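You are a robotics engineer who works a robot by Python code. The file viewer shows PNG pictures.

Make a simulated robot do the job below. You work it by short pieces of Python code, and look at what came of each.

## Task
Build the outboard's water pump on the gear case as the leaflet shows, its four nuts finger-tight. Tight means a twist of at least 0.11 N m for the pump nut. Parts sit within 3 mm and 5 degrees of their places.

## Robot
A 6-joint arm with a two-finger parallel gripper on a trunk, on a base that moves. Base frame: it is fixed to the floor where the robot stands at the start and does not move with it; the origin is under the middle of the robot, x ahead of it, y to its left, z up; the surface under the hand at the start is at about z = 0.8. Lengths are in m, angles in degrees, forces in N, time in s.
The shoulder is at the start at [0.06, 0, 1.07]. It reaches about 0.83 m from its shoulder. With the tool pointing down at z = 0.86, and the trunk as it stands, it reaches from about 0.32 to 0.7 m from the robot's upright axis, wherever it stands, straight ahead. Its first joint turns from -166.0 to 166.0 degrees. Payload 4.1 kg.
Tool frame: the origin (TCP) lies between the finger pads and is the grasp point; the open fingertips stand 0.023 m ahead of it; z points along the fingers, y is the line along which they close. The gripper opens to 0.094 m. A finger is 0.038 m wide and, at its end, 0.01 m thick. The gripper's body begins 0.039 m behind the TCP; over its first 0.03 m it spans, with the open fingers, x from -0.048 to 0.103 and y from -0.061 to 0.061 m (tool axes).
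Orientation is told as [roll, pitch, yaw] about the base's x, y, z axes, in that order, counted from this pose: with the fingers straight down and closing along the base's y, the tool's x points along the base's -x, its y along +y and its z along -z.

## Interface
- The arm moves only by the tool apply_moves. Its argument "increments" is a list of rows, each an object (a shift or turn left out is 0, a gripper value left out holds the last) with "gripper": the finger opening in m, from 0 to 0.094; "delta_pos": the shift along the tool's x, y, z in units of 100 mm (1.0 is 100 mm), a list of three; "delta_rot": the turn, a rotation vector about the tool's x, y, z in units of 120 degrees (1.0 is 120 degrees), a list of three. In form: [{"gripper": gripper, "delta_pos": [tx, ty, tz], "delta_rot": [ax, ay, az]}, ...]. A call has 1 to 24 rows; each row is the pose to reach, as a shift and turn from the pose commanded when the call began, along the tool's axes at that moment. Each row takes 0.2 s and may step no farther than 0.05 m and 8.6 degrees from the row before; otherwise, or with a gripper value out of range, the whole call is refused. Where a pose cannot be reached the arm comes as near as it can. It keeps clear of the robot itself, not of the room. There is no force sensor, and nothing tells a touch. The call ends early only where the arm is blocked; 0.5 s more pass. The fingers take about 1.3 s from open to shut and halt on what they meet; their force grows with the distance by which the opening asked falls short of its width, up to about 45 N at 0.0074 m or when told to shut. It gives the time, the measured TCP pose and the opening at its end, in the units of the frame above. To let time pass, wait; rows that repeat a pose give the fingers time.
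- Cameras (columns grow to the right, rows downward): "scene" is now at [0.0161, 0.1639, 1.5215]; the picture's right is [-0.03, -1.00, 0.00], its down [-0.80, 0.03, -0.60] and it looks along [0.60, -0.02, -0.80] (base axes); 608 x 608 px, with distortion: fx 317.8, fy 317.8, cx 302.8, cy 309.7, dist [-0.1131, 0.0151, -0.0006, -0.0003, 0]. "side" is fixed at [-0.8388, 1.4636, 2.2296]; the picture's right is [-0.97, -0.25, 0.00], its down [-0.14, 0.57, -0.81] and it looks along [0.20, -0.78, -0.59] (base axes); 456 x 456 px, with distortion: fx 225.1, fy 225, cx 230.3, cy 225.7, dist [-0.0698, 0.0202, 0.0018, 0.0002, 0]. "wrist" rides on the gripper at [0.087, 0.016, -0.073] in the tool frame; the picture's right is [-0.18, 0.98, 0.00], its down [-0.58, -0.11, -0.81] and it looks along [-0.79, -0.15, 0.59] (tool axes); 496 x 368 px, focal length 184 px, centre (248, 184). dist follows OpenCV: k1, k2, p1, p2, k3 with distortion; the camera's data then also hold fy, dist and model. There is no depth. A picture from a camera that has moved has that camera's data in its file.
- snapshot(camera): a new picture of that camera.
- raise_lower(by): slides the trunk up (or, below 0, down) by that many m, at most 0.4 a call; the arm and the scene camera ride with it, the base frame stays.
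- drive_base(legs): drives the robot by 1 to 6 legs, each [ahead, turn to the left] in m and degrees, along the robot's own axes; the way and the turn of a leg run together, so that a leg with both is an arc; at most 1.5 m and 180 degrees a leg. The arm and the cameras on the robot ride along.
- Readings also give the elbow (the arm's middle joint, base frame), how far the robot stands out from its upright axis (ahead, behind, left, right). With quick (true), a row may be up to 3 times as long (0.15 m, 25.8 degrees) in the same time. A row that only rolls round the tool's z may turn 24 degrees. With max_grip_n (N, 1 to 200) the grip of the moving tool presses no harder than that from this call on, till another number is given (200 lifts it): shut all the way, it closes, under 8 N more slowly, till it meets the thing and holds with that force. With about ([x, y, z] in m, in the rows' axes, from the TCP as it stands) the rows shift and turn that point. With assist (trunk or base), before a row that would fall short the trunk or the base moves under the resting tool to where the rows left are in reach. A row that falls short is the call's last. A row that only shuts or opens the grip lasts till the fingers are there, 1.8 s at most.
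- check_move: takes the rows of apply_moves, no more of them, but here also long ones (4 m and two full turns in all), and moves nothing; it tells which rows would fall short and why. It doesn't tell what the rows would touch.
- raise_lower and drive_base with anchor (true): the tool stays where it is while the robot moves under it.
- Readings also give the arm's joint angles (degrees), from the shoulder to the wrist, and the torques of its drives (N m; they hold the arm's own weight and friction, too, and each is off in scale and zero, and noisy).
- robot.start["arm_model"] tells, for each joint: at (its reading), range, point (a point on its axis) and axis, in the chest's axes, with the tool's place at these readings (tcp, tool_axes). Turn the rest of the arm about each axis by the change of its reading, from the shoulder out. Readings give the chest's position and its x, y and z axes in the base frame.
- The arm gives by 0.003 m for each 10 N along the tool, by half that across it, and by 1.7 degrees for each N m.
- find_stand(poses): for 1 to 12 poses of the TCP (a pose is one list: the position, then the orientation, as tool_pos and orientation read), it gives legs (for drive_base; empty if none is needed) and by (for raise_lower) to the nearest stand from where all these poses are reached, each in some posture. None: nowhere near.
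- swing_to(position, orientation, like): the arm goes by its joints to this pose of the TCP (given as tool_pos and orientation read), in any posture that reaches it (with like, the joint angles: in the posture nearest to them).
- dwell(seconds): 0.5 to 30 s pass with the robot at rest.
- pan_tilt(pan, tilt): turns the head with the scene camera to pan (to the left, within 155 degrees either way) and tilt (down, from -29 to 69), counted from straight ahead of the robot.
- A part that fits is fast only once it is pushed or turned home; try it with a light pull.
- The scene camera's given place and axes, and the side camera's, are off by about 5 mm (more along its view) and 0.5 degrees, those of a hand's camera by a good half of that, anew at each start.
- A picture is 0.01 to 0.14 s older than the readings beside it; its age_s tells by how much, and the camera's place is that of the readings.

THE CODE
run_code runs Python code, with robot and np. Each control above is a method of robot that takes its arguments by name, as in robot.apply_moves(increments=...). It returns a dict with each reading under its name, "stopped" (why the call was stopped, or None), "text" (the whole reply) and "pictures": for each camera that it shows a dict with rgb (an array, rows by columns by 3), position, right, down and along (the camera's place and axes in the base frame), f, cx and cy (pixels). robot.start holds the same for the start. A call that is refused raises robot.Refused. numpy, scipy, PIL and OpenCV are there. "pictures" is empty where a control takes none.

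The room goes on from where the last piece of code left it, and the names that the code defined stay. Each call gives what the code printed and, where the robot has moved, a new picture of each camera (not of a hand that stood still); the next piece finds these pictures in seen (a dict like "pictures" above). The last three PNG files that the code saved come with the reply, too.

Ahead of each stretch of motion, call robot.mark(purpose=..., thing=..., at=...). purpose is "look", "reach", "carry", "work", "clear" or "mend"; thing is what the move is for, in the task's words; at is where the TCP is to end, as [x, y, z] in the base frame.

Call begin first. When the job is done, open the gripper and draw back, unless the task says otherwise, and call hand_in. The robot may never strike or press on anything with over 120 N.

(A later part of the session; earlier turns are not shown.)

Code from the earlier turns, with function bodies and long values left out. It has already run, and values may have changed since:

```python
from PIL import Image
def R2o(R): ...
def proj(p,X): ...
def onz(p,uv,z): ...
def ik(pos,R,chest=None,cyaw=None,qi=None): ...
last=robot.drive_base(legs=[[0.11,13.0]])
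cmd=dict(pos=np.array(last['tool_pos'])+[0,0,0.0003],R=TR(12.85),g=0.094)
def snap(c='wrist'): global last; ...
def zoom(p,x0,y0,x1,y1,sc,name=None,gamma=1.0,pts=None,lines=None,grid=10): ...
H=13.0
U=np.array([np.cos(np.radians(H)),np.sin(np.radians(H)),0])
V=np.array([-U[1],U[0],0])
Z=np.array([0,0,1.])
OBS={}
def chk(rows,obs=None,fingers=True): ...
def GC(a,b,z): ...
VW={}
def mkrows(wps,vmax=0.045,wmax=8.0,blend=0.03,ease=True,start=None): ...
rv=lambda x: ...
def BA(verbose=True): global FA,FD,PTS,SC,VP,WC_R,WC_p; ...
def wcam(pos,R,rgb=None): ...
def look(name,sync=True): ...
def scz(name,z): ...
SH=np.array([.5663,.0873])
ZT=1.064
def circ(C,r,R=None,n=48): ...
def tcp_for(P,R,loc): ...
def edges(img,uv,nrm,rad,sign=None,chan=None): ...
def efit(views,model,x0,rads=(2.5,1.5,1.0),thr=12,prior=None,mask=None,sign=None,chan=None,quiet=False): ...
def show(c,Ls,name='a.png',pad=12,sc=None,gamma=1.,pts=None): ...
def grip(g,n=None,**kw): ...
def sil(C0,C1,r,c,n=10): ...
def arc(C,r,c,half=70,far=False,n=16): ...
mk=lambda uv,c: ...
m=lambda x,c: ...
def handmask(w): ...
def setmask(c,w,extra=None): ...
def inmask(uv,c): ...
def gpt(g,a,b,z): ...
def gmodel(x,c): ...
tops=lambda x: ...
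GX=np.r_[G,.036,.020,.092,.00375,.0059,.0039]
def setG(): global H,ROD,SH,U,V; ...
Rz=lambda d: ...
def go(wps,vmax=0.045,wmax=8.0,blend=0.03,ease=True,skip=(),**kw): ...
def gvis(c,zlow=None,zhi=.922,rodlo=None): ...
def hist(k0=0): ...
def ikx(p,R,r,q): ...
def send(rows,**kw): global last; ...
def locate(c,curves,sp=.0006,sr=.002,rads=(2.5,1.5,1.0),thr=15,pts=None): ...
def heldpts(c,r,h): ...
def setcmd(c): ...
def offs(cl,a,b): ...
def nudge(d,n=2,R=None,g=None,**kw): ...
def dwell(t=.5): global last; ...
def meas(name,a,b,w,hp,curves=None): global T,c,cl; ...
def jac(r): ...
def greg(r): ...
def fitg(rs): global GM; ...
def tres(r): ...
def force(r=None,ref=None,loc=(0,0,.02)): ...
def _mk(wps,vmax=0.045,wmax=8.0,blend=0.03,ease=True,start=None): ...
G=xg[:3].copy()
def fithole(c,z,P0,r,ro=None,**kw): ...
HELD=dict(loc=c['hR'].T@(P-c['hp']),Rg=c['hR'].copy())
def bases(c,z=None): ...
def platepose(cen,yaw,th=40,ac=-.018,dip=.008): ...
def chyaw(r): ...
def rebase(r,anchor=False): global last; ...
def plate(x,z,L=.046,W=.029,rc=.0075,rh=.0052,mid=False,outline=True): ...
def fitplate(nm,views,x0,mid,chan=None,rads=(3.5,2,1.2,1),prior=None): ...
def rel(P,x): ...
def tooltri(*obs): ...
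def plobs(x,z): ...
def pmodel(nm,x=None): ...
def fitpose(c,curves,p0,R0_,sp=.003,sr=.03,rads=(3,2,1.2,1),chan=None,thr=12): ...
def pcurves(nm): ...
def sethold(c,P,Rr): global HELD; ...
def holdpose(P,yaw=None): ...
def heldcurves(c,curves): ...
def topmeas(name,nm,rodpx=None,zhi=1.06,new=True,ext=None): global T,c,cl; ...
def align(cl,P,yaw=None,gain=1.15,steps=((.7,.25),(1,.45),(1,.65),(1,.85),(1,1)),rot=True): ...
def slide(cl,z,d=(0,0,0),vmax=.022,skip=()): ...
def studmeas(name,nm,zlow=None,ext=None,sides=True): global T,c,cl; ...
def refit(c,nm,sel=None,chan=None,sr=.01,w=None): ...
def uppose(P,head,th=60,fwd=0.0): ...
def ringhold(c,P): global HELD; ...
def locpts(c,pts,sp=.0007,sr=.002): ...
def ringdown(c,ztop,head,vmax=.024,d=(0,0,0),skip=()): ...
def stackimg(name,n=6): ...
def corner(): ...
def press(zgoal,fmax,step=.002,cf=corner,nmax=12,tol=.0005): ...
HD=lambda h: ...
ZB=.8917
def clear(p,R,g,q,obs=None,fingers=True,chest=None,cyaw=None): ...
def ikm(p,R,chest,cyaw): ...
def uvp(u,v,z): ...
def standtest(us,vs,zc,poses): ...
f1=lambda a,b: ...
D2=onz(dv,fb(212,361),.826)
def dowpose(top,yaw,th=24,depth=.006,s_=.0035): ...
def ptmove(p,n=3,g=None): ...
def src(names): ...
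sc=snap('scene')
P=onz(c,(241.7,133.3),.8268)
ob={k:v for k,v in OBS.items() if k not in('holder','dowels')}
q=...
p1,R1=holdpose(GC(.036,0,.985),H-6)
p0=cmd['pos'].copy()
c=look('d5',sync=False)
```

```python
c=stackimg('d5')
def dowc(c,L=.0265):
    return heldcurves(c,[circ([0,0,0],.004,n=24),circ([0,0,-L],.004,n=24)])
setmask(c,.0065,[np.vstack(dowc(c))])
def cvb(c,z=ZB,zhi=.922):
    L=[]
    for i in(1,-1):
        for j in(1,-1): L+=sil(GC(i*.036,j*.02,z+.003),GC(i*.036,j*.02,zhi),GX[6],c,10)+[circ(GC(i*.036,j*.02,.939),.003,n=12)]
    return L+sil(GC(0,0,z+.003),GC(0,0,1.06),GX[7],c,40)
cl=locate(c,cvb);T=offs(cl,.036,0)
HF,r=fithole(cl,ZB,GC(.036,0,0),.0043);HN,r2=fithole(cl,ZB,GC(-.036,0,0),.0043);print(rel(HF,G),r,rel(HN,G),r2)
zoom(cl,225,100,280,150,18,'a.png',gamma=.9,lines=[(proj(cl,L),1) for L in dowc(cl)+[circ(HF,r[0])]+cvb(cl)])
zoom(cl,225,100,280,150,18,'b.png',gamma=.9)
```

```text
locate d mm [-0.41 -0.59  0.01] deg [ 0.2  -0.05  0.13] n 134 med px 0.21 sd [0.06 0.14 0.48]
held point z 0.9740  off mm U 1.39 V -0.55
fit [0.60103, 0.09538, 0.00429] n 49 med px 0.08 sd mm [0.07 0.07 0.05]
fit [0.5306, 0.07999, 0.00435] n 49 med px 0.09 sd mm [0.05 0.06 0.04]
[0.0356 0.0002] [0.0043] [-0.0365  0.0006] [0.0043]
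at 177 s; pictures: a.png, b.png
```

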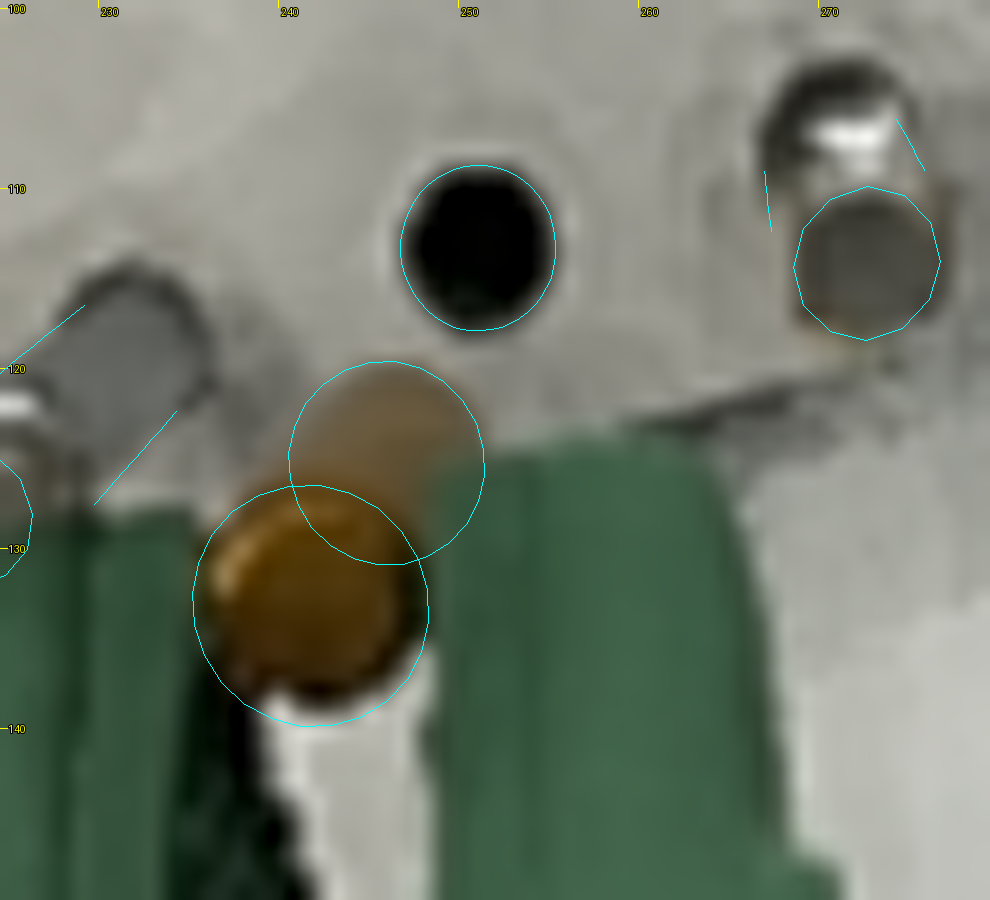

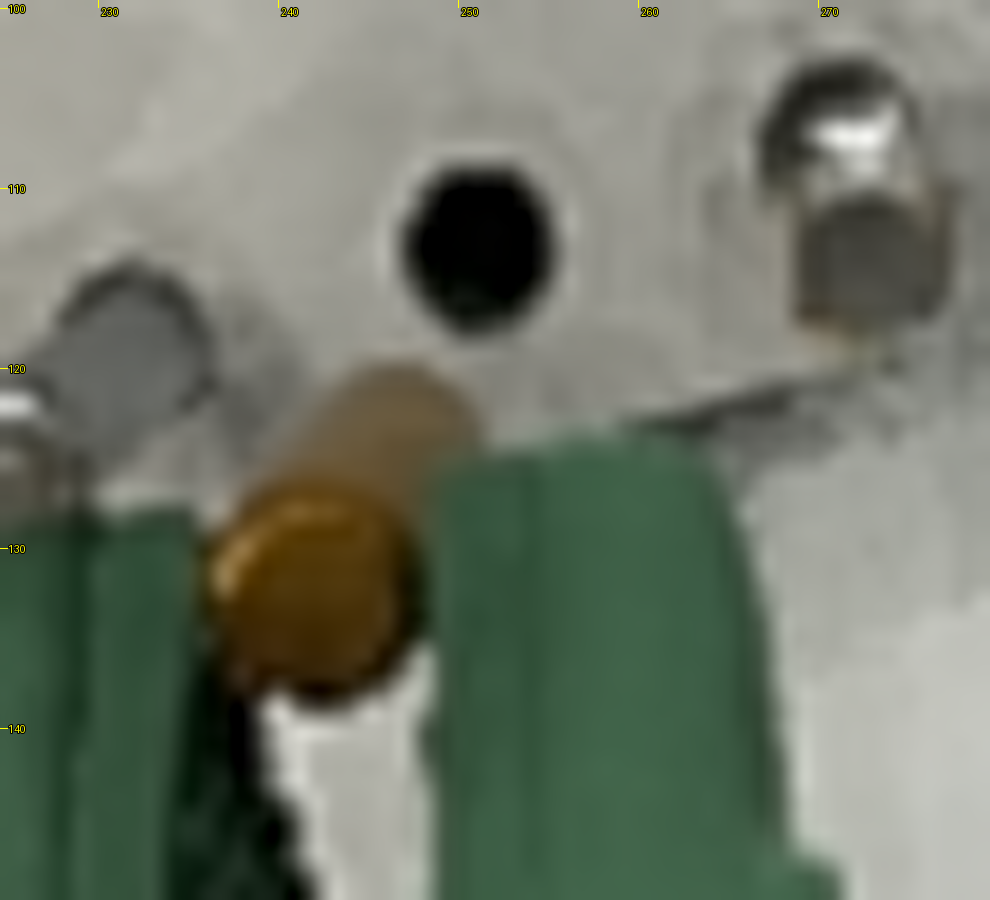

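```python
ref0=last
align(cl,np.r_[HF[:2],.9235],yaw=H-6,gain=1.0,steps=((.7,.08),(1,.2),(1,.4),(1,.62),(1,.82),(1,.95),(1,1)))
F=force(ref=ref0)
c=look('d6',sync=False);c=stackimg('d6')
setmask(c,.0065,[np.vstack(dowc(c))])
cvh=lambda c:cvb(c)+[circ(HN,.0043,n=24)]
cl=locate(c,cvh);T=offs(cl,*rel(HF,G))
zoom(cl,195,85,300,165,9,'a.png',gamma=.9,lines=[(proj(cl,L),1) for L in dowc(cl)+cvb(cl)]+[(proj(cl,circ(HF,.0043)),0)])
zoom(cl,225,100,280,150,18,'b.png',gamma=.9)
```

```text
t 178.4 cmd [0.6243 0.0981 0.9317] err mm [ 0.3 -0.5 -1. ] deg [-0.   0.1 -0.3] w 0.0065 tau [-1.53, -19.58, 0.02, -6.64, 0.2, 0.45, 0.12] chest z 0.9596 stopped None
force U,V,Z [-0.1 -0.2  0. ] tau res [-0.3  -0.53  0.09 -0.05 -0.04  0.01]
look d6 true-cmd mm [-0.4 -0.7 -0.2] deg [ 0.01  0.12 -0.32]
locate d mm [ 0.56 -0.12  0.5 ] deg [0.13 0.03 0.06] n 99 med px 0.21 sd [0.05 0.09 0.28]
held point z 0.9238  off mm U -0.06 V -0.83
at 178 s; pictures: scene, wrist, side, a.png, b.png
```

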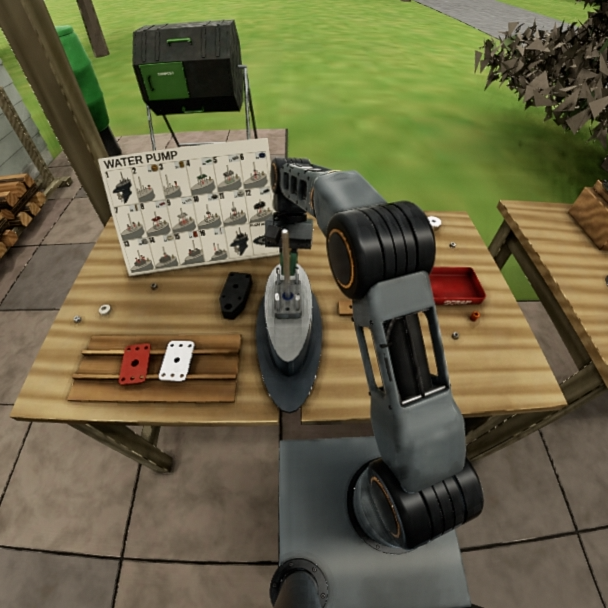

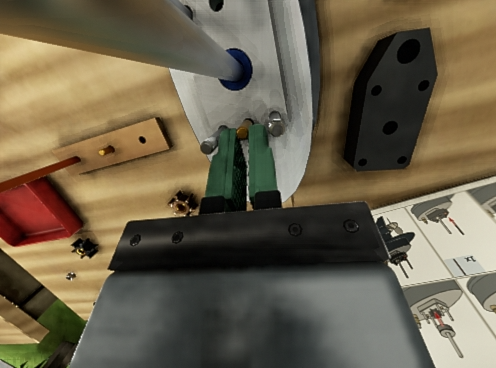

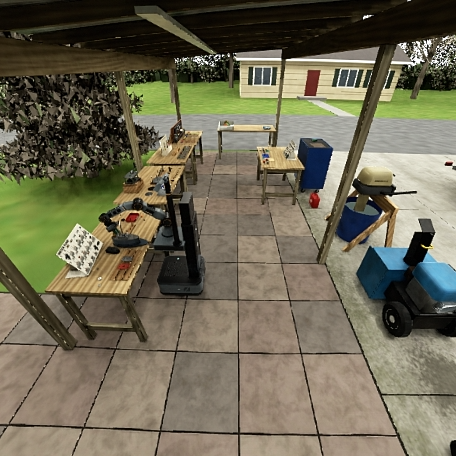

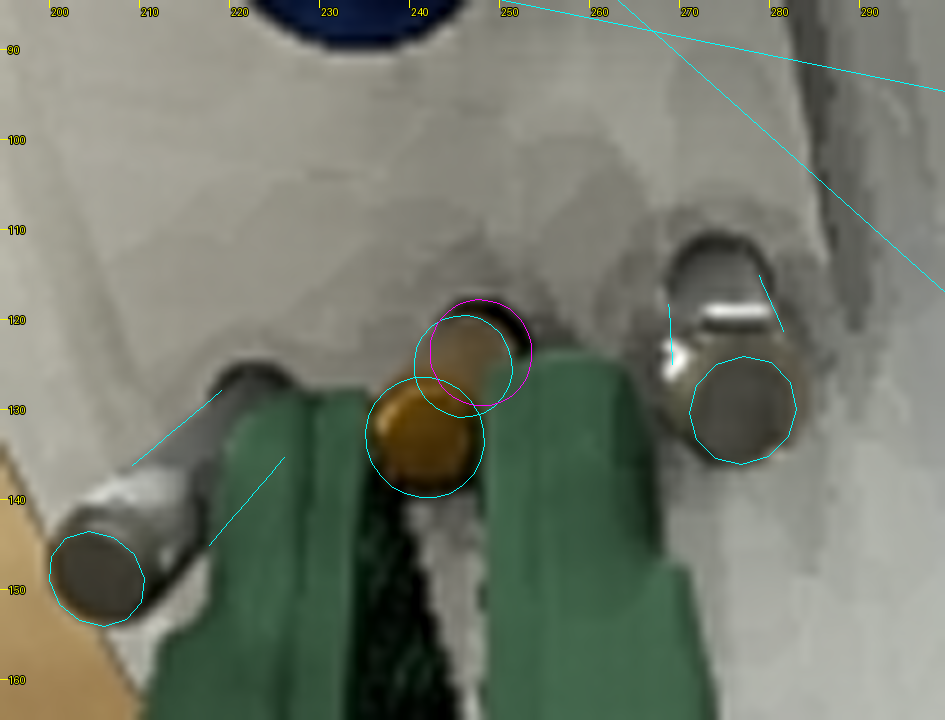

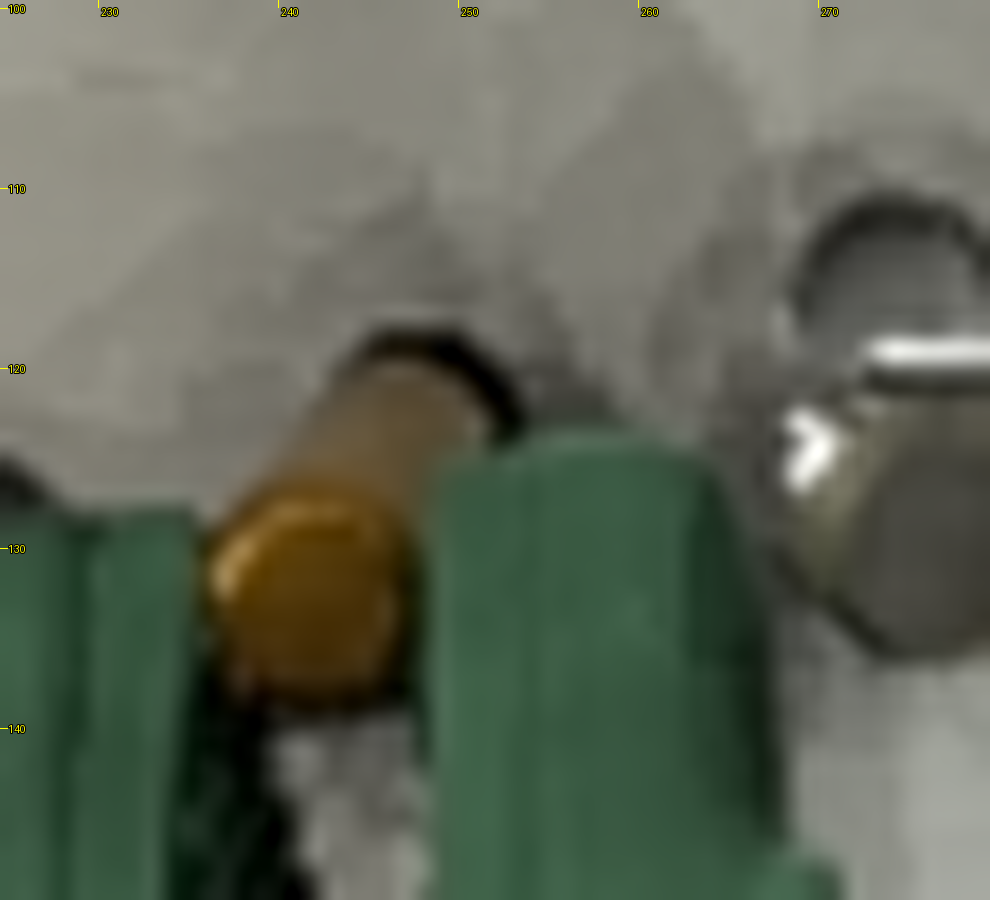

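```python
ref=last
align(cl,np.r_[HF[:2],.9118],gain=1.1,rot=False,steps=((1,.12),(1,.28),(1,.45),(1,.65),(1,.85),(1,1)))
F=force(ref=ref)
c=look('d7',sync=False);c=stackimg('d7')
setmask(c,.0065,[np.vstack(dowc(c))])
cl=locate(c,cvh);T=offs(cl,*rel(HF,G))
zoom(cl,195,85,300,165,9,'a.png',gamma=.9,lines=[(proj(cl,L),1) for L in dowc(cl)]+[(proj(cl,circ(HF,.0043)),0)])
zoom(cl,225,100,280,150,18,'b.png',gamma=.9)
```

```text
t 179.9 cmd [0.6243 0.0982 0.92  ] err mm [0.4 1.1 0. ] deg [-0.   0.1 -0.3] w 0.0065 tau [-1.15, -19.18, 0.14, -7.0, 0.35, 0.46, 0.08] chest z 0.9596 stopped None
force U,V,Z [-0.4 -0.1 -0.6] tau res [ 0.38  0.52 -0.42  0.15  0.01 -0.04]
look d7 true-cmd mm [-0.1  1.2 -0. ] deg [ 0.03  0.15 -0.28]
locate d mm [-0.19 -0.3  -0.14] deg [0.01 0.   0.07] n 86 med px 0.13 sd [0.05 0.08 0.21]
held point z 0.9117  off mm U -0.11 V 0.99
at 180 s; pictures: scene, wrist, side, a.png, b.png
```

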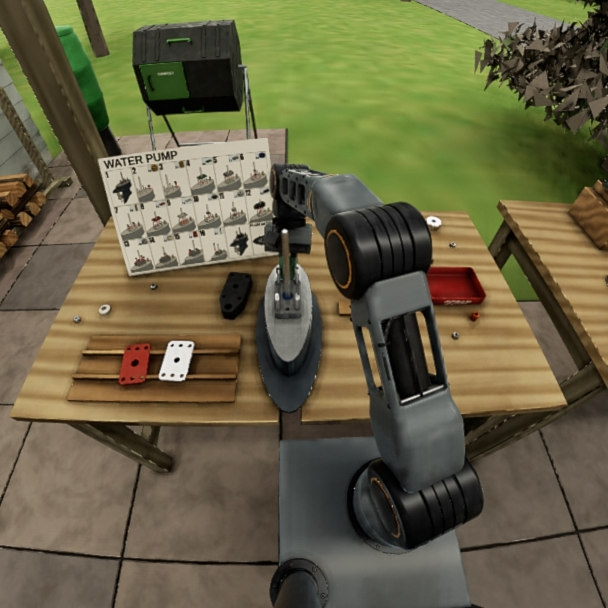

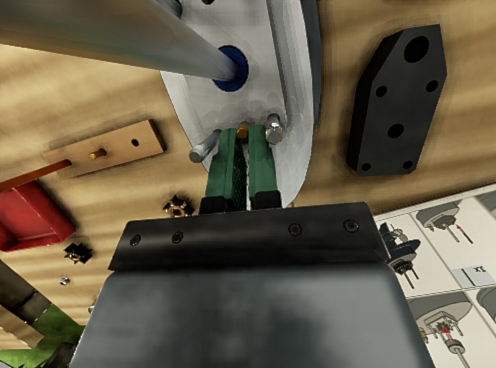

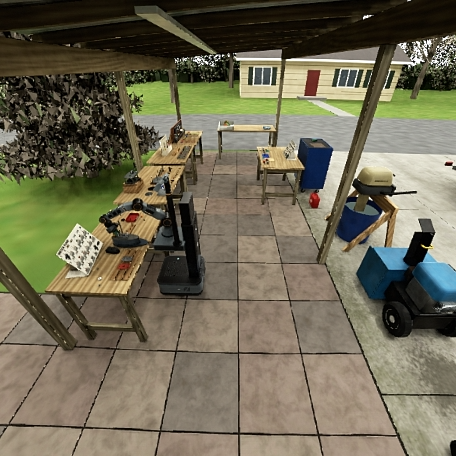

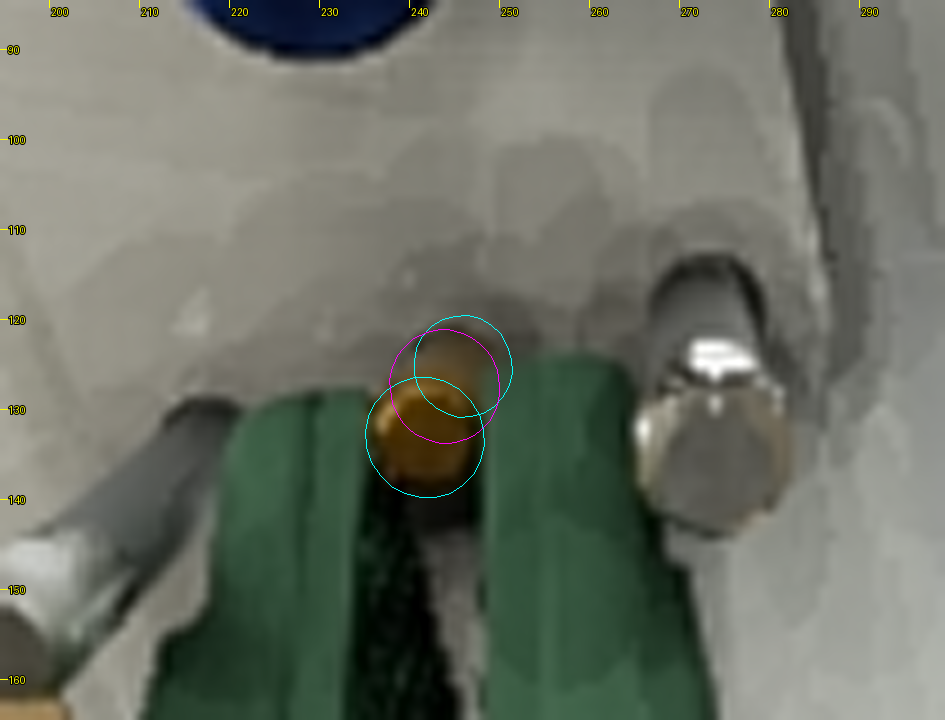

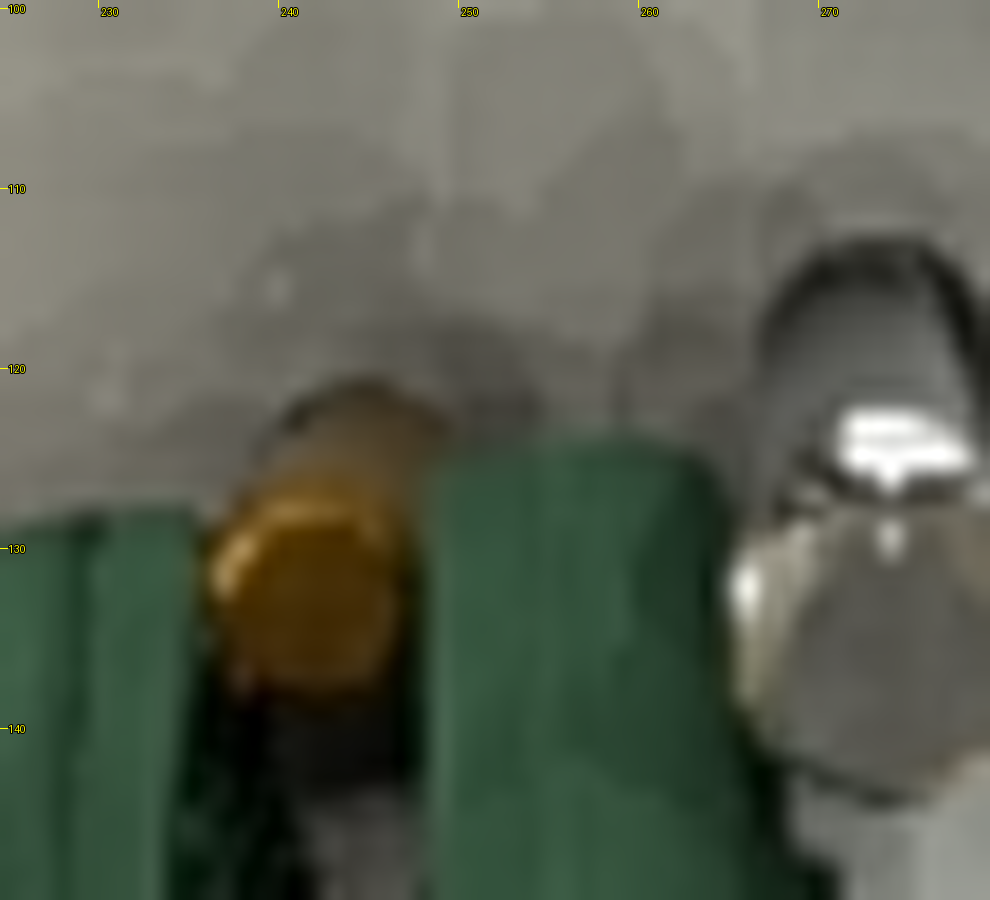

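```python
robot.mark(purpose='clear',thing='dowel',at=[float(x) for x in cmd['pos']+.07*Z])
grip(.0098)
F=force(ref=ref)
c=look('d8',sync=False);c=stackimg('d8')
setmask(c,.0098,[np.vstack(dowc(c))])
cl=locate(c,cvh)
zoom(cl,225,100,280,150,18,'b.png',gamma=.8,lines=[(proj(cl,circ(np.r_[HF[:2],z],.0032)),k) for z,k in((.902,0),(.912,1))])
```

```text
t 180.6 cmd [0.6243 0.0982 0.92  ] err mm [ 0.5  1.8 -0.6] deg [-0.1  0.1 -0.3] w 0.0091 tau [-1.67, -19.94, -0.13, -6.97, 0.42, 0.53, 0.09] chest z 0.9596 stopped None
force U,V,Z [ 0.  -0.6 -1.1] tau res [-0.14 -0.21 -0.39  0.22  0.08 -0.03]
look d8 true-cmd mm [-0.1  1.5 -0.5] deg [ 0.01  0.13 -0.24]
locate d mm [ 0.43 -0.59  0.14] deg [0.01 0.   0.09] n 82 med px 0.15 sd [0.06 0.09 0.23]
at 181 s; pictures: scene, wrist, side, b.png
```

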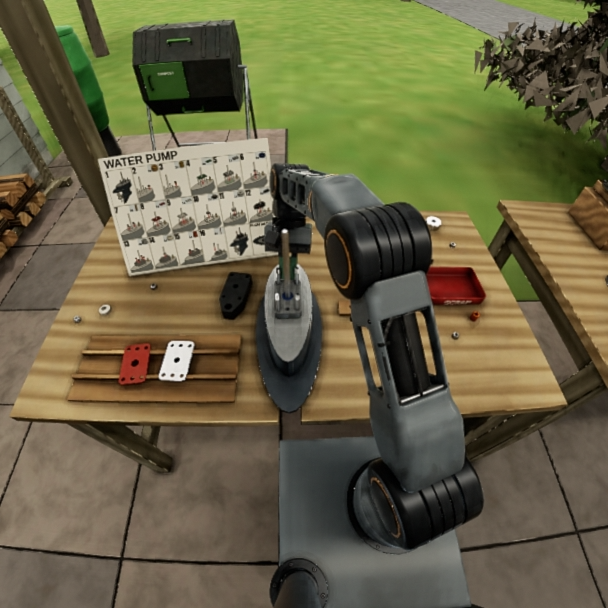

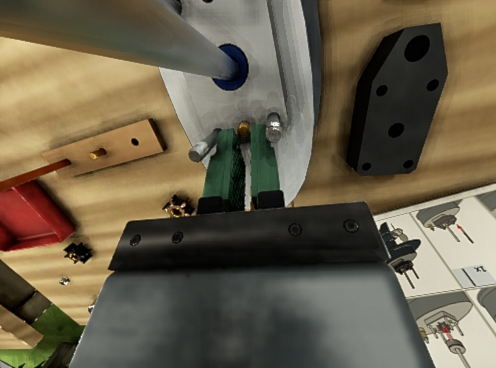

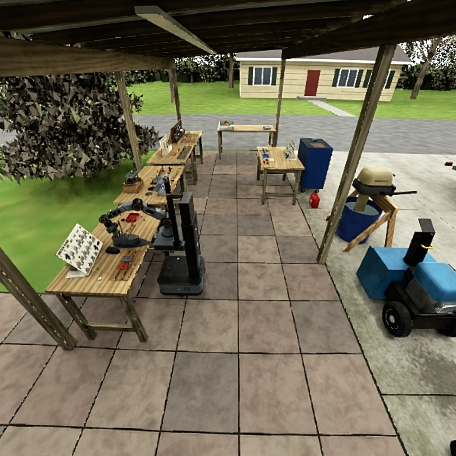

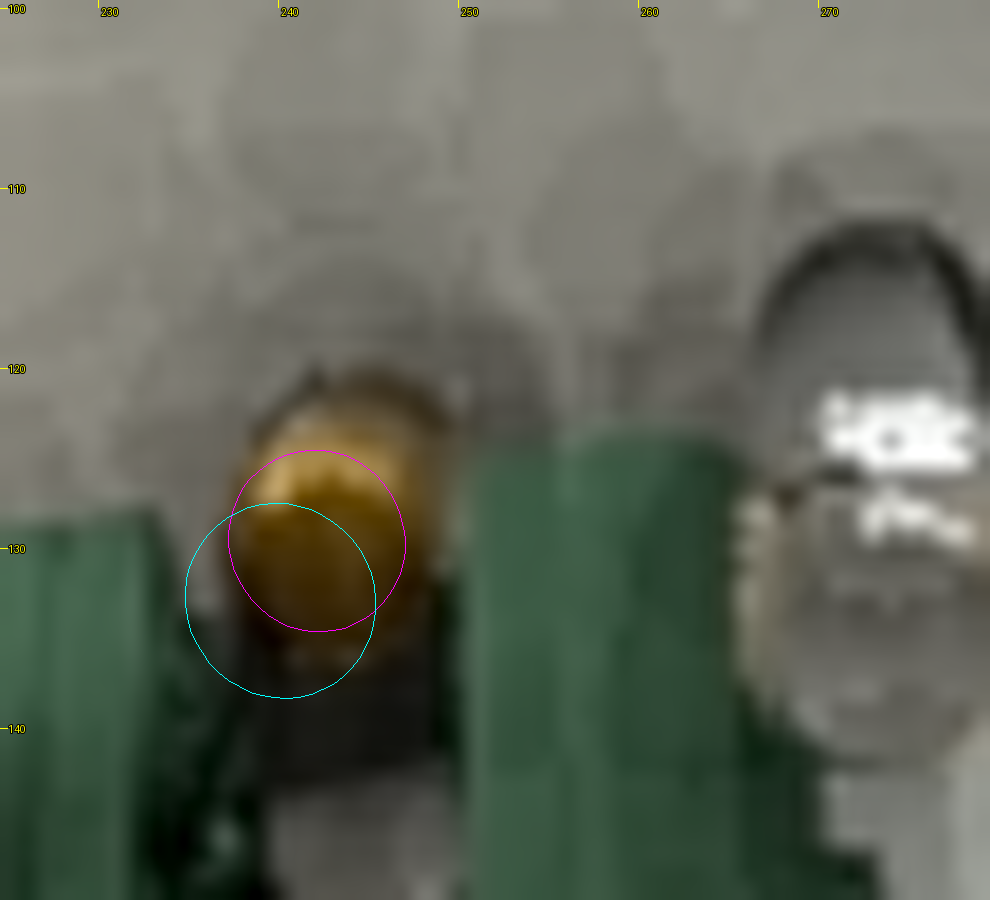

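```python
cmd['pos']=cl['hp'].copy()
OBS['dowels']=(np.linspace([*D2[:2],.812],D2-.004*Z,5),.004)
p0=cmd['pos'].copy()
pk,Rk=dowpose(D2,H,27,.0046,.0038)
q,e=ik(pk,Rk);print(q,e,{k:v for k,v in clear(pk,Rk,.016,q).items() if v[0]<.02})
go([(p0+.03*Z-.0005*V,None),(p0+.068*Z,None)],skip=('studs',),vmax=.03,blend=.0) if 0 else None
rows=mkrows([(p0+.072*Z,None,.0098),(p0+.074*Z-.05*V,None,.016),(pk+.10*Z+.01*V,Rk,.016),(pk+.02*Z,Rk,.016)],vmax=.042,blend=.018)
print(chk(rows,{k:v for k,v in OBS.items() if k!='studs'}));print(chk(rows))
```

```text
[ 3.  41.8  0.  85.4 -1.1 79.8 -1.9] 0.0 {'tube': (0.0166, 'rail'), 'dowels': (0.004, 'finger'), 'holder': (0.0007, 'finger'), 'bench': (0.0067, 'hand')}
rows 13 ik 0 q end [ 3.  39.9  0.  84.9 -1.1 82.2 -1.9] max step 5.3 clear {'tube': (0.0165, 'rail', 12), 'shaft': (0.0052, 'cam', 0), 'rod': (0.0083, 'finger', 0), 'deck': (0.0279, 'finger', 0), 'stack': (0.0175, 'finger', 0), 'dowels': (0.015, 'finger', 12), 'holder': (0.0185, 'finger', 12), 'bench': (0.0267, 'hand', 12)}
True
rows 13 ik 0 q end [ 3.  39.9  0.  84.9 -1.1 82.2 -1.9] max step 5.3 clear {'tube': (0.0165, 'rail', 12), 'shaft': (0.0052, 'cam', 0), 'studs': (0.0001, 'finger', 0), 'rod': (0.0083, 'finger', 0), 'deck': (0.0279, 'finger', 0), 'stack': (0.0175, 'finger', 0), 'dowels': (0.015, 'finger', 12), 'holder': (0.0185, 'finger', 12), 'bench': (0.0267, 'hand', 12)}
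False
at 181 s; pictures: none, as the robot has not moved
```

```python
robot.mark(purpose='reach',thing='dowel',at=[float(x) for x in pk])
rows=mkrows([(p0+.02*Z+.001*U,None,.0098),(p0+.072*Z,None,.0098),(p0+.074*Z-.05*V,None,.016),(pk+.10*Z+.01*V,Rk,.016),(pk+.018*Z,Rk,.016)],vmax=.042,blend=.018)
assert chk(rows,{k:v for k,v in OBS.items() if k!='studs'})
send(rows)
c=look('e1',sync=False);c=stackimg('e1')
zoom(c,215,95,280,160,14,'b.png',gamma=.8,lines=[(proj(c,circ(D2,.0032)),0),(proj(c,circ(np.r_[D2[:2],.81],.0043)),1)])
```

```text
rows 13 ik 0 q end [ 3.  40.1  0.  85.  -1.1 81.9 -1.9] max step 5.3 clear {'tube': (0.0165, 'rail', 12), 'shaft': (0.0053, 'cam', 0), 'rod': (0.0078, 'finger', 0), 'deck': (0.0279, 'finger', 0), 'stack': (0.0178, 'finger', 0), 'dowels': (0.0134, 'finger', 12), 'holder': (0.0167, 'finger', 12), 'bench': (0.0247, 'hand', 12)}
t 183.7 cmd [ 0.6623 -0.0958  0.8538] err mm [-0.4  0.7  0.2] deg [ 0.2  0.1 -0.2] w 0.0162 tau [-1.64, -17.92, -0.18, -6.53, 0.02, 0.5, 0.14] chest z 0.9596 stopped None
look e1 true-cmd mm [-1.5  0.3 -0.2] deg [ 0.21  0.17 -0.23]
at 184 s; pictures: scene, wrist, side, b.png
```

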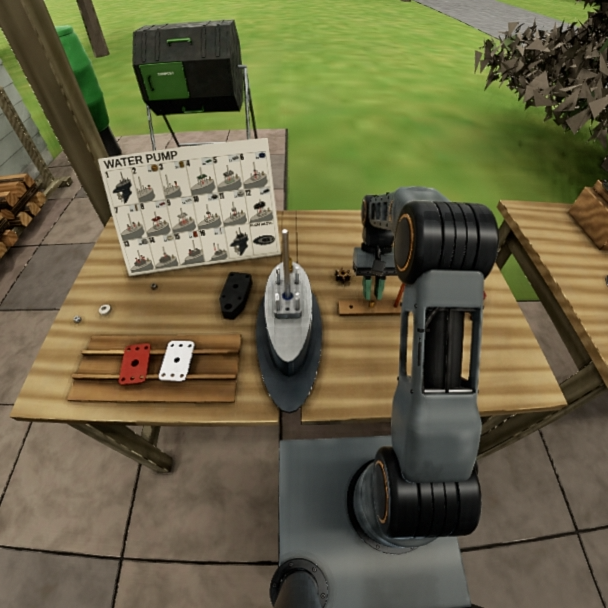

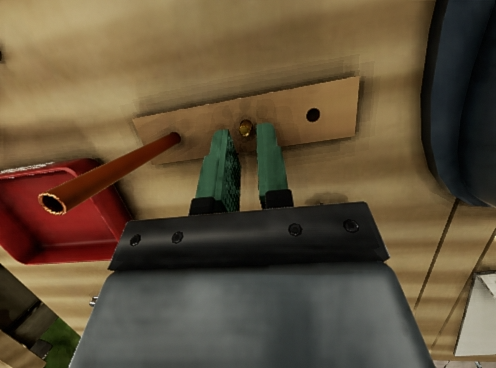

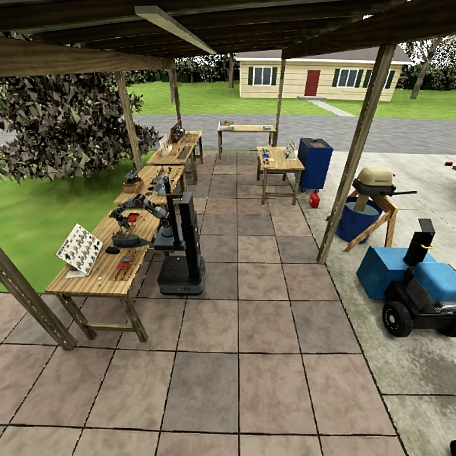

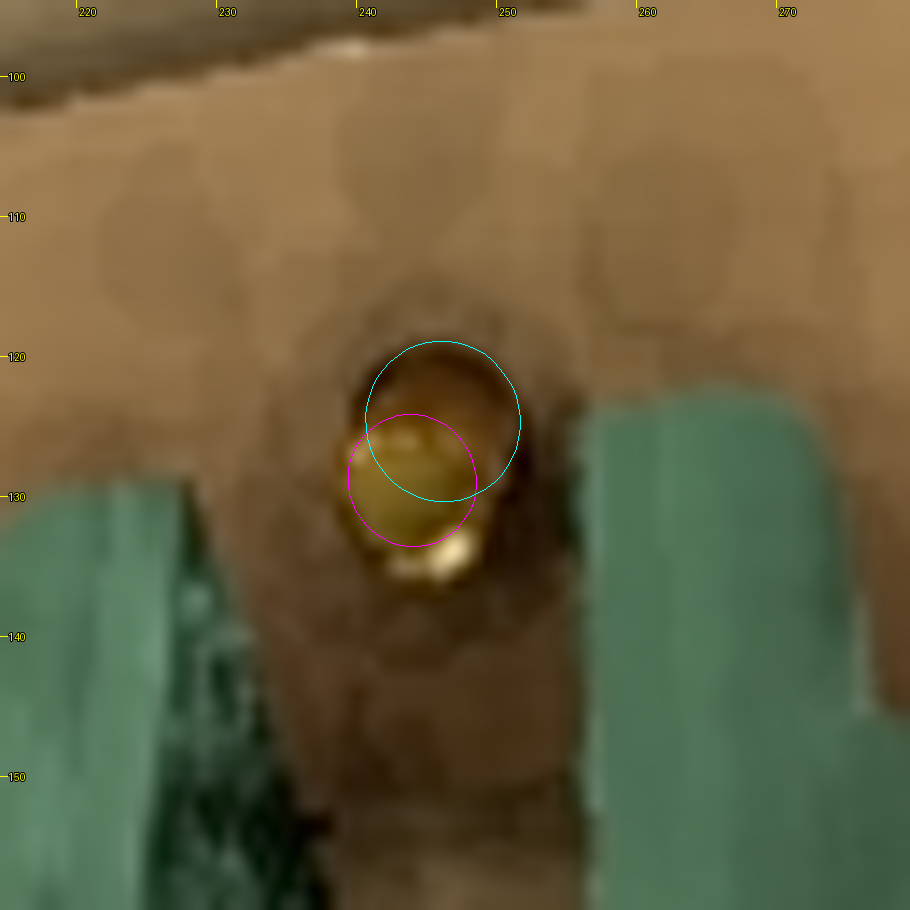

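```python
D2m=onz(c,(244.0,130.3),.8268);print(D2m-D2)
ref=last
HELD['loc']=np.array([.0170,0,.0181])
align(c,D2m,rot=False,gain=1.0,steps=((.8,.2),(1,.45),(1,.7),(1,.9),(1,1)))
F=force(ref=ref)
c=look('e2',sync=False)
print('in hand',c['hR'].T@(onz(c,(241.7,133.3),.8268)-c['hp']),c['hp'])
zoom(c,215,95,280,160,14,'b.png',gamma=.8,lines=[(proj(c,L),1) for L in heldcurves(c,[circ([0,0,0],.0032)])])
```

```text
[0.0009 0.0001 0.    ]
t 184.8 cmd [ 0.6627 -0.096   0.8352] err mm [-0.5 -0.  -0.1] deg [ 0.2  0.1 -0.2] w 0.0162 tau [-1.34, -15.96, 0.0, -5.73, -0.07, 0.06, 0.11] chest z 0.9597 stopped None
force U,V,Z [-0.3  0.6  4.5] tau res [ 0.3   2.19  0.69 -0.09 -0.44 -0.03]
look e2 true-cmd mm [-0.6 -0.6  0.3] deg [ 0.12  0.12 -0.24]
in hand [ 0.0169 -0.0001  0.0184] [ 0.6621 -0.0965  0.8355]
at 185 s; pictures: scene, wrist, side, b.png
```

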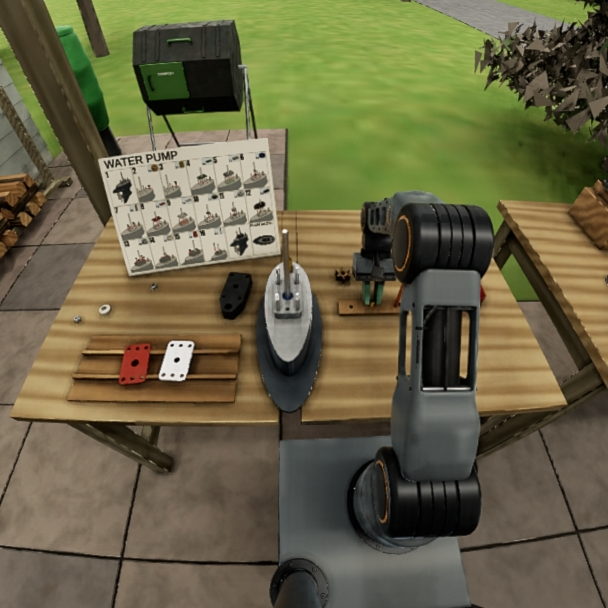

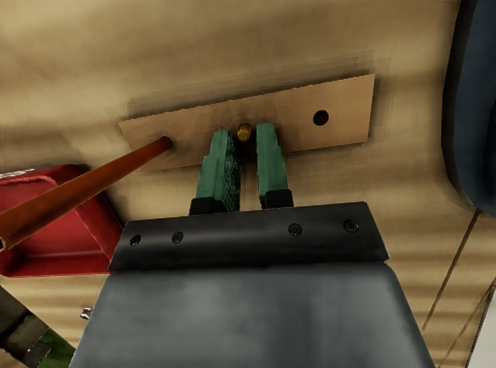

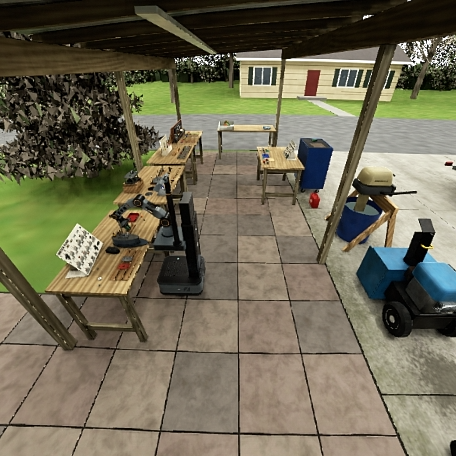

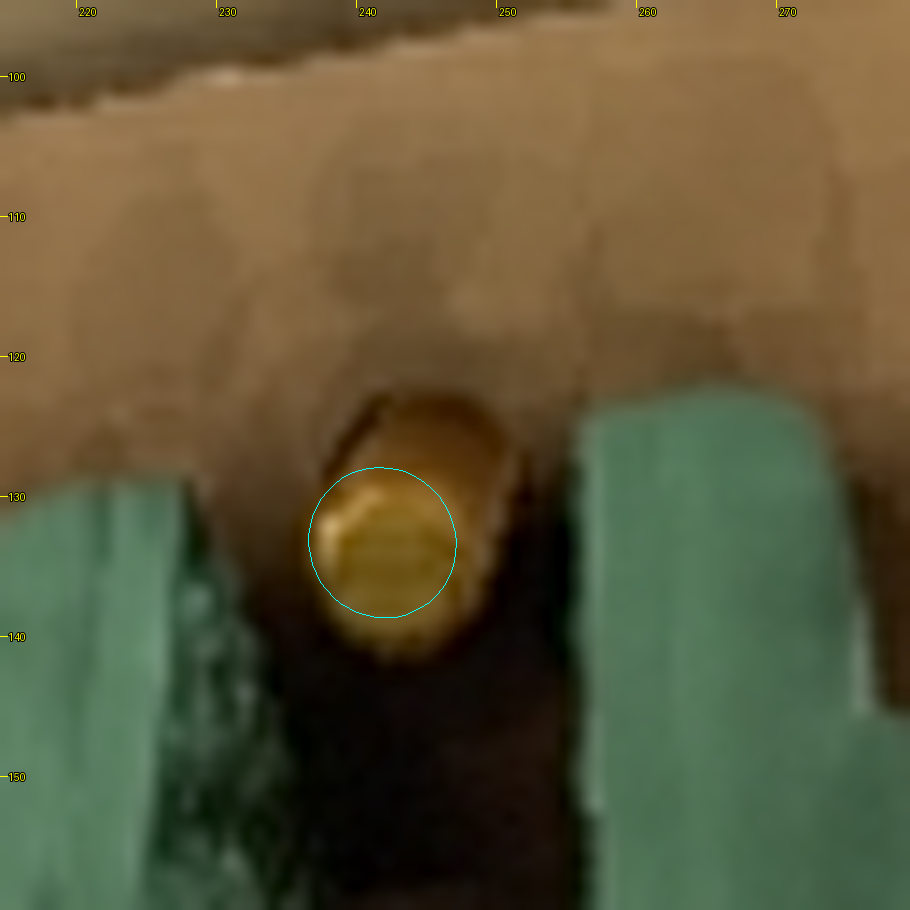

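```python
nudge(.002*Z+.0006*U,n=1)
F=force(ref=ref)
if F[2]<2.5:
    grip(0,30);F=force(ref=ref)
c=look('e3',sync=False);c=stackimg('e3');print(c['hp'])
zoom(c,215,95,280,160,14,'b.png',gamma=.8,lines=[(proj(c,L),1) for L in heldcurves(c,[circ([0,0,0],.0032)])])
```

```text
t 185.5 cmd [ 0.6633 -0.0958  0.8372] err mm [-1.8  0.2 -1. ] deg [ 0.2  0.1 -0.2] w 0.0162 tau [-0.93, -18.9, -0.1, -6.04, 0.05, 0.53, 0.1] chest z 0.9596 stopped None
force U,V,Z [ 0.3  0.6 -0.2] tau res [ 0.71 -0.76  0.39  0.03  0.03 -0.04]
t 186.4 cmd [ 0.6633 -0.0958  0.8372] err mm [-1.8  0.3 -1.1] deg [ 0.2  0.1 -0.2] w 0.0068 tau [-1.08, -18.59, 0.0, -6.15, -0.01, 0.57, 0.07] chest z 0.9596 stopped None
force U,V,Z [ 0.4  0.6 -0.2] tau res [ 0.56 -0.45  0.28 -0.03  0.07 -0.07]
look e3 true-cmd mm [-1.6 -0.2 -0.6] deg [ 0.14  0.08 -0.26]
[ 0.6617 -0.096   0.8365]
at 186 s; pictures: scene, wrist, side, b.png
```

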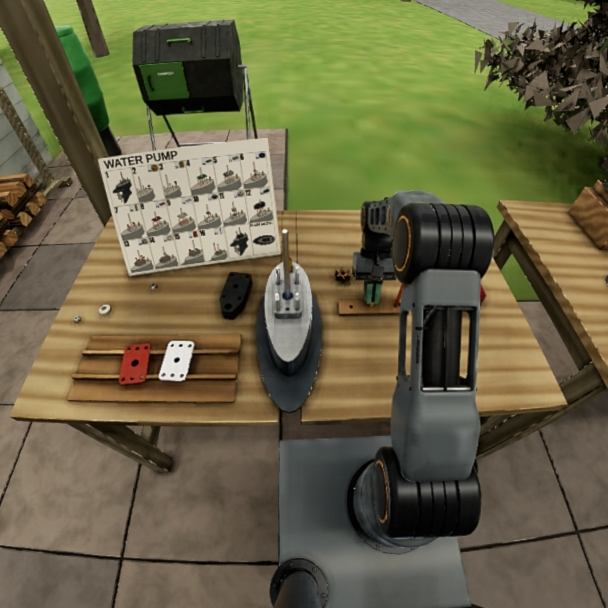

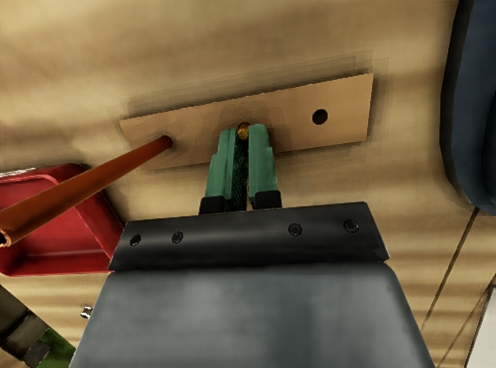

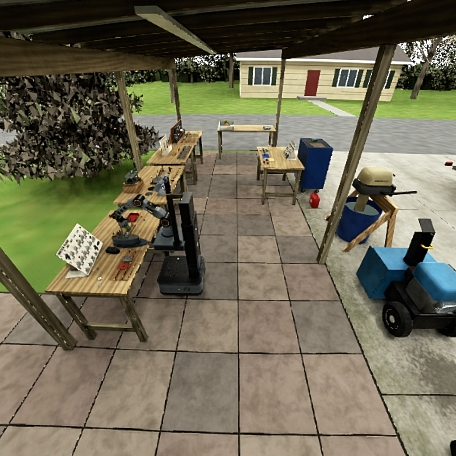

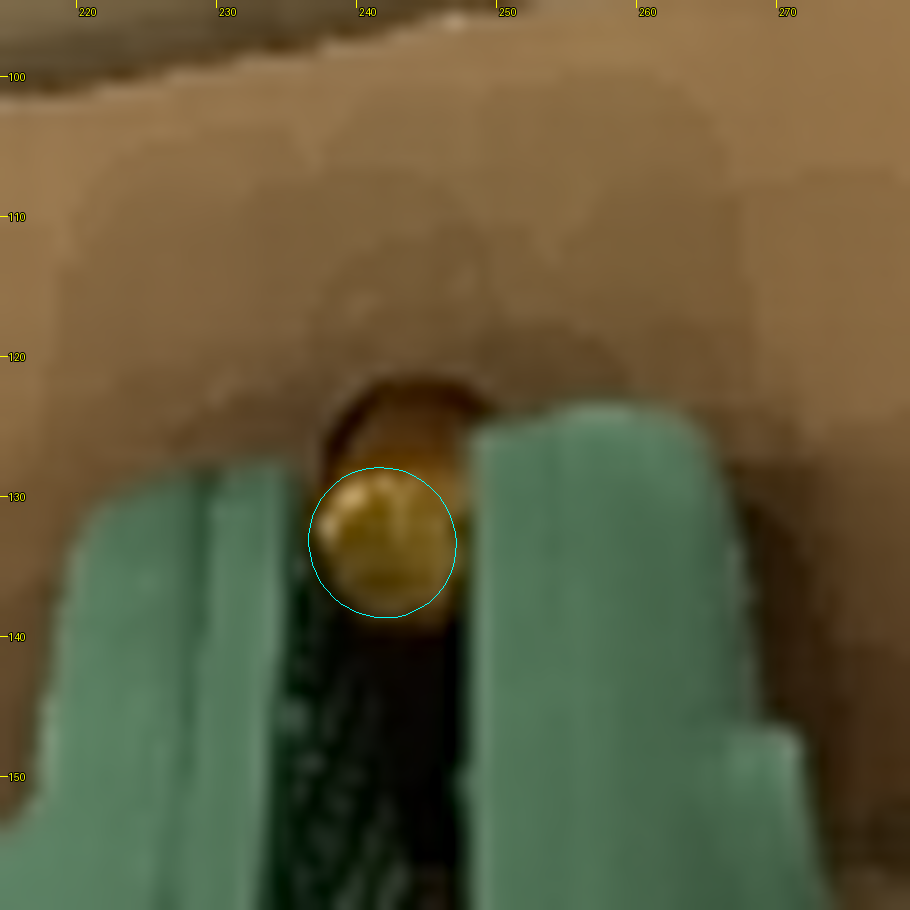

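```python
P=onz(c,(242,133.3),.8268);ringhold(c,P);HELD['Rrel']=c['hR'].T@Rz(np.degrees(np.arctan2(c['hR'][1,1],c['hR'][0,1]))-90)
print(R2o(holdpose(P,H)[1]))
cmd['pos']=c['hp'].copy();p0=cmd['pos'].copy()
del OBS['dowels']
A=np.r_[P[:2],.90];B=np.r_[HN[:2],.975]
wp=[(p0+.03*Z,None),holdpose(A+.005*V,H+15)]
for a,y in((.3,60),(.55,105),(.8,150)):
    wp.append(holdpose(A+(B-A)*[a,a,0]+(.075*min(1,a*2.2)+.005)*Z,H+y))
wp+=[holdpose(B+.003*Z,H+174),holdpose(B-.012*Z,H+174)]
rows=mkrows(wp,vmax=.04,blend=.02);print(chk(rows,{k:v for k,v in OBS.items() if k!='holder'}))
```

```text
ring in hand [ 0.0162 -0.0001  0.0192]
[ 0.1706 27.0441 12.7111]
rows 27 ik 0 q end [ -36.4   -5.1    0.   126.2  -27.9   42.  -118.7] max step 7.3 clear {'tube': (0.016, 'rail', 0), 'shaft': (-0.0137, 'body', 15), 'studs': (0.0169, 'finger', 26), 'bench': (0.0193, 'hand', 0)}
False
at 186 s; pictures: none, as the robot has not moved
```

```python
print(rel(P,G))
wp=[(p0+.03*Z,None),holdpose(GC(.028,-.195,.91),H+12),holdpose(GC(.0,-.185,.96),H+55),holdpose(GC(-.03,-.165,.98),H+100),holdpose(GC(-.05,-.11,.982),H+145),holdpose(GC(-.042,-.04,.98),H+172),holdpose(B,H+174),holdpose(B-.012*Z,H+174)]
rows=mkrows(wp,vmax=.04,blend=.02);ok=chk(rows,{k:v for k,v in OBS.items() if k!='holder'})
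q=np.array(last['joint angles'])
for i,(p,R,g) in enumerate(rows):
    q,e=ik(p,R,qi=q);print(i,q,{k:v for k,v in clear(p,R,.007,q).items() if v[0]<.025})
```

```text
[ 0.0298 -0.1998]
rows 28 ik 0 q end [ -36.4   -5.1    0.   126.2  -27.9   42.  -118.7] max step 6.8 clear {'tube': (0.016, 'rail', 0), 'shaft': (0.0049, 'cam', 27), 'studs': (0.0169, 'finger', 27), 'bench': (0.0192, 'hand', 0)}
0 [ 3.  40.5  0.  85.3 -1.1 81.2 -1.9] {'tube': (0.016, 'rail'), 'holder': (0.0115, 'finger'), 'bench': (0.0192, 'hand')}
1 [ 2.7 38.2  0.  84.6 -1.5 84.2 -2.9] {'tube': (0.0194, 'rail')}
2 [ 0.8 34.9  0.  83.7 -4.2 88.1 -8.3] {}
3 [ -0.9  32.4   0.   84.6  -6.9  89.2 -13.9] {}
4 [ -2.6  29.9   0.   86.9  -9.5  88.6 -19.3] {}
5 [ -4.3  27.4   0.   89.2 -12.1  87.8 -24.7] {}
6 [ -6.   24.7   0.   91.7 -14.6  86.7 -30.1] {}
7 [ -7.7  21.9   0.   94.2 -17.   85.5 -35.5] {}
8 [ -9.4  19.    0.   97.  -19.2  83.9 -40.8] {}
9 [-11.1  16.1   0.  100.4 -21.3  81.5 -45.9] {}
10 [-12.7  13.1   0.  103.8 -23.2  79.  -51. ] {}
11 [-14.3  10.1   0.  107.2 -25.   76.4 -56.1] {}
12 [-15.8   6.9   0.  110.5 -26.6  73.8 -61.3] {}
13 [-17.2   3.7   0.  113.8 -28.   71.1 -66.6] {}
14 [-18.7   0.8   0.  116.7 -29.1  68.4 -71.8] {}
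15 [-20.4  -1.7   0.  119.4 -30.   65.5 -76.9] {}
16 [-21.9  -4.1   0.  122.  -30.6  62.6 -82.2] {}
17 [-23.3  -6.6   0.  124.4 -30.9  59.7 -87.8] {}
18 [-24.6  -8.9   0.  126.7 -30.9  56.8 -93.7] {}
19 [ -25.7  -11.2    0.   128.7  -30.4   53.9 -100.1] {}
20 [ -27.2  -11.9    0.   129.5  -29.6   51.1 -106.2] {}
21 [ -28.9  -11.8    0.   129.5  -28.4   48.4 -112.4] {}
22 [ -30.3  -11.5    0.   129.2  -26.8   45.6 -119.2] {}
23 [ -32.8   -9.7    0.   127.9  -25.7   43.7 -123.1] {}
24 [ -35.7   -6.8    0.   125.6  -26.6   43.9 -120.8] {'shaft': (0.0185, 'cam')}
25 [ -36.4   -5.6    0.   125.6  -27.3   43.  -119.5] {'shaft': (0.0096, 'cam'), 'studs': (0.0212, 'finger')}
26 [ -36.4   -5.2    0.   126.1  -27.7   42.2 -118.9] {'shaft': (0.006, 'cam'), 'studs': (0.0171, 'finger')}
27 [ -36.4   -5.1    0.   126.2  -27.9   42.  -118.7] {'shaft': (0.0049, 'cam'), 'studs': (0.0157, 'finger')}
at 186 s; pictures: none, as the robot has not moved
```

```python
robot.mark(purpose='carry',thing='dowel',at=[float(x) for x in holdpose(np.r_[HN[:2],.912],H+174)[0]])
wp[-2:]=[holdpose(B-.001*V,H+174),holdpose(B-.008*Z-.001*V,H+174)]
go(wp,vmax=.04,blend=.02,skip=('holder',))
c=look('e4',sync=False);c=stackimg('e4')
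setmask(c,.0068,[np.vstack(dowc(c))])
cl=locate(c,cvb);T=offs(cl,*rel(HN,G))
HN2,r2=fithole(cl,ZB,HN,.0043);print(rel(HN2,G),r2)
zoom(cl,225,100,280,150,18,'a.png',gamma=.9,lines=[(proj(cl,L),1) for L in dowc(cl)+[circ(HN2,r2[0])]+cvb(cl)])
zoom(cl,205,0,260,50,18,'b.png',gamma=.9,lines=[(proj(cl,circ(np.r_[HF[:2],z],.0032)),k) for z,k in((.902,0),(ZB,1))])
```

```text
rows 28 ik 0 q end [ -36.3   -5.5    0.   125.9  -27.5   42.6 -119.4] max step 6.8 clear {'tube': (0.016, 'rail', 0), 'shaft': (0.0084, 'cam', 27), 'studs': (0.0194, 'finger', 27), 'bench': (0.0191, 'hand', 0)}
t 189.7 cmd [ 0.5698 -0.0602  0.9876] err mm [ 2.8  0.5 -0.5] deg [ 0.2  0.1 -0.5] w 0.0068 tau [-1.46, -10.8, -0.01, -7.4, -0.41, 0.38, 0.14] chest z 0.9596 stopped None
t 192.9 cmd [0.5078 0.0764 0.9767] err mm [ 1.3  0.8 -0. ] deg [ 0.1  0.2 -0.4] w 0.0068 tau [-0.69, -8.07, 0.08, -7.54, -0.33, -0.28, 0.09] chest z 0.9596 stopped None
look e4 true-cmd mm [2.  0.5 0.3] deg [ 0.15  0.17 -0.4 ]
locate d mm [ 0.19  0.51 -0.08] deg [-0.07 -0.03  0.12] n 134 med px 0.19 sd [0.04 0.11 0.36]
held point z 0.9671  off mm U 2.32 V -0.55
fit [0.53093, 0.08009, 0.00427] n 44 med px 0.12 sd mm [0.09 0.08 0.06]
[-0.0361  0.0006] [0.0043]
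at 193 s; pictures: scene, wrist, side, a.png, b.png
```

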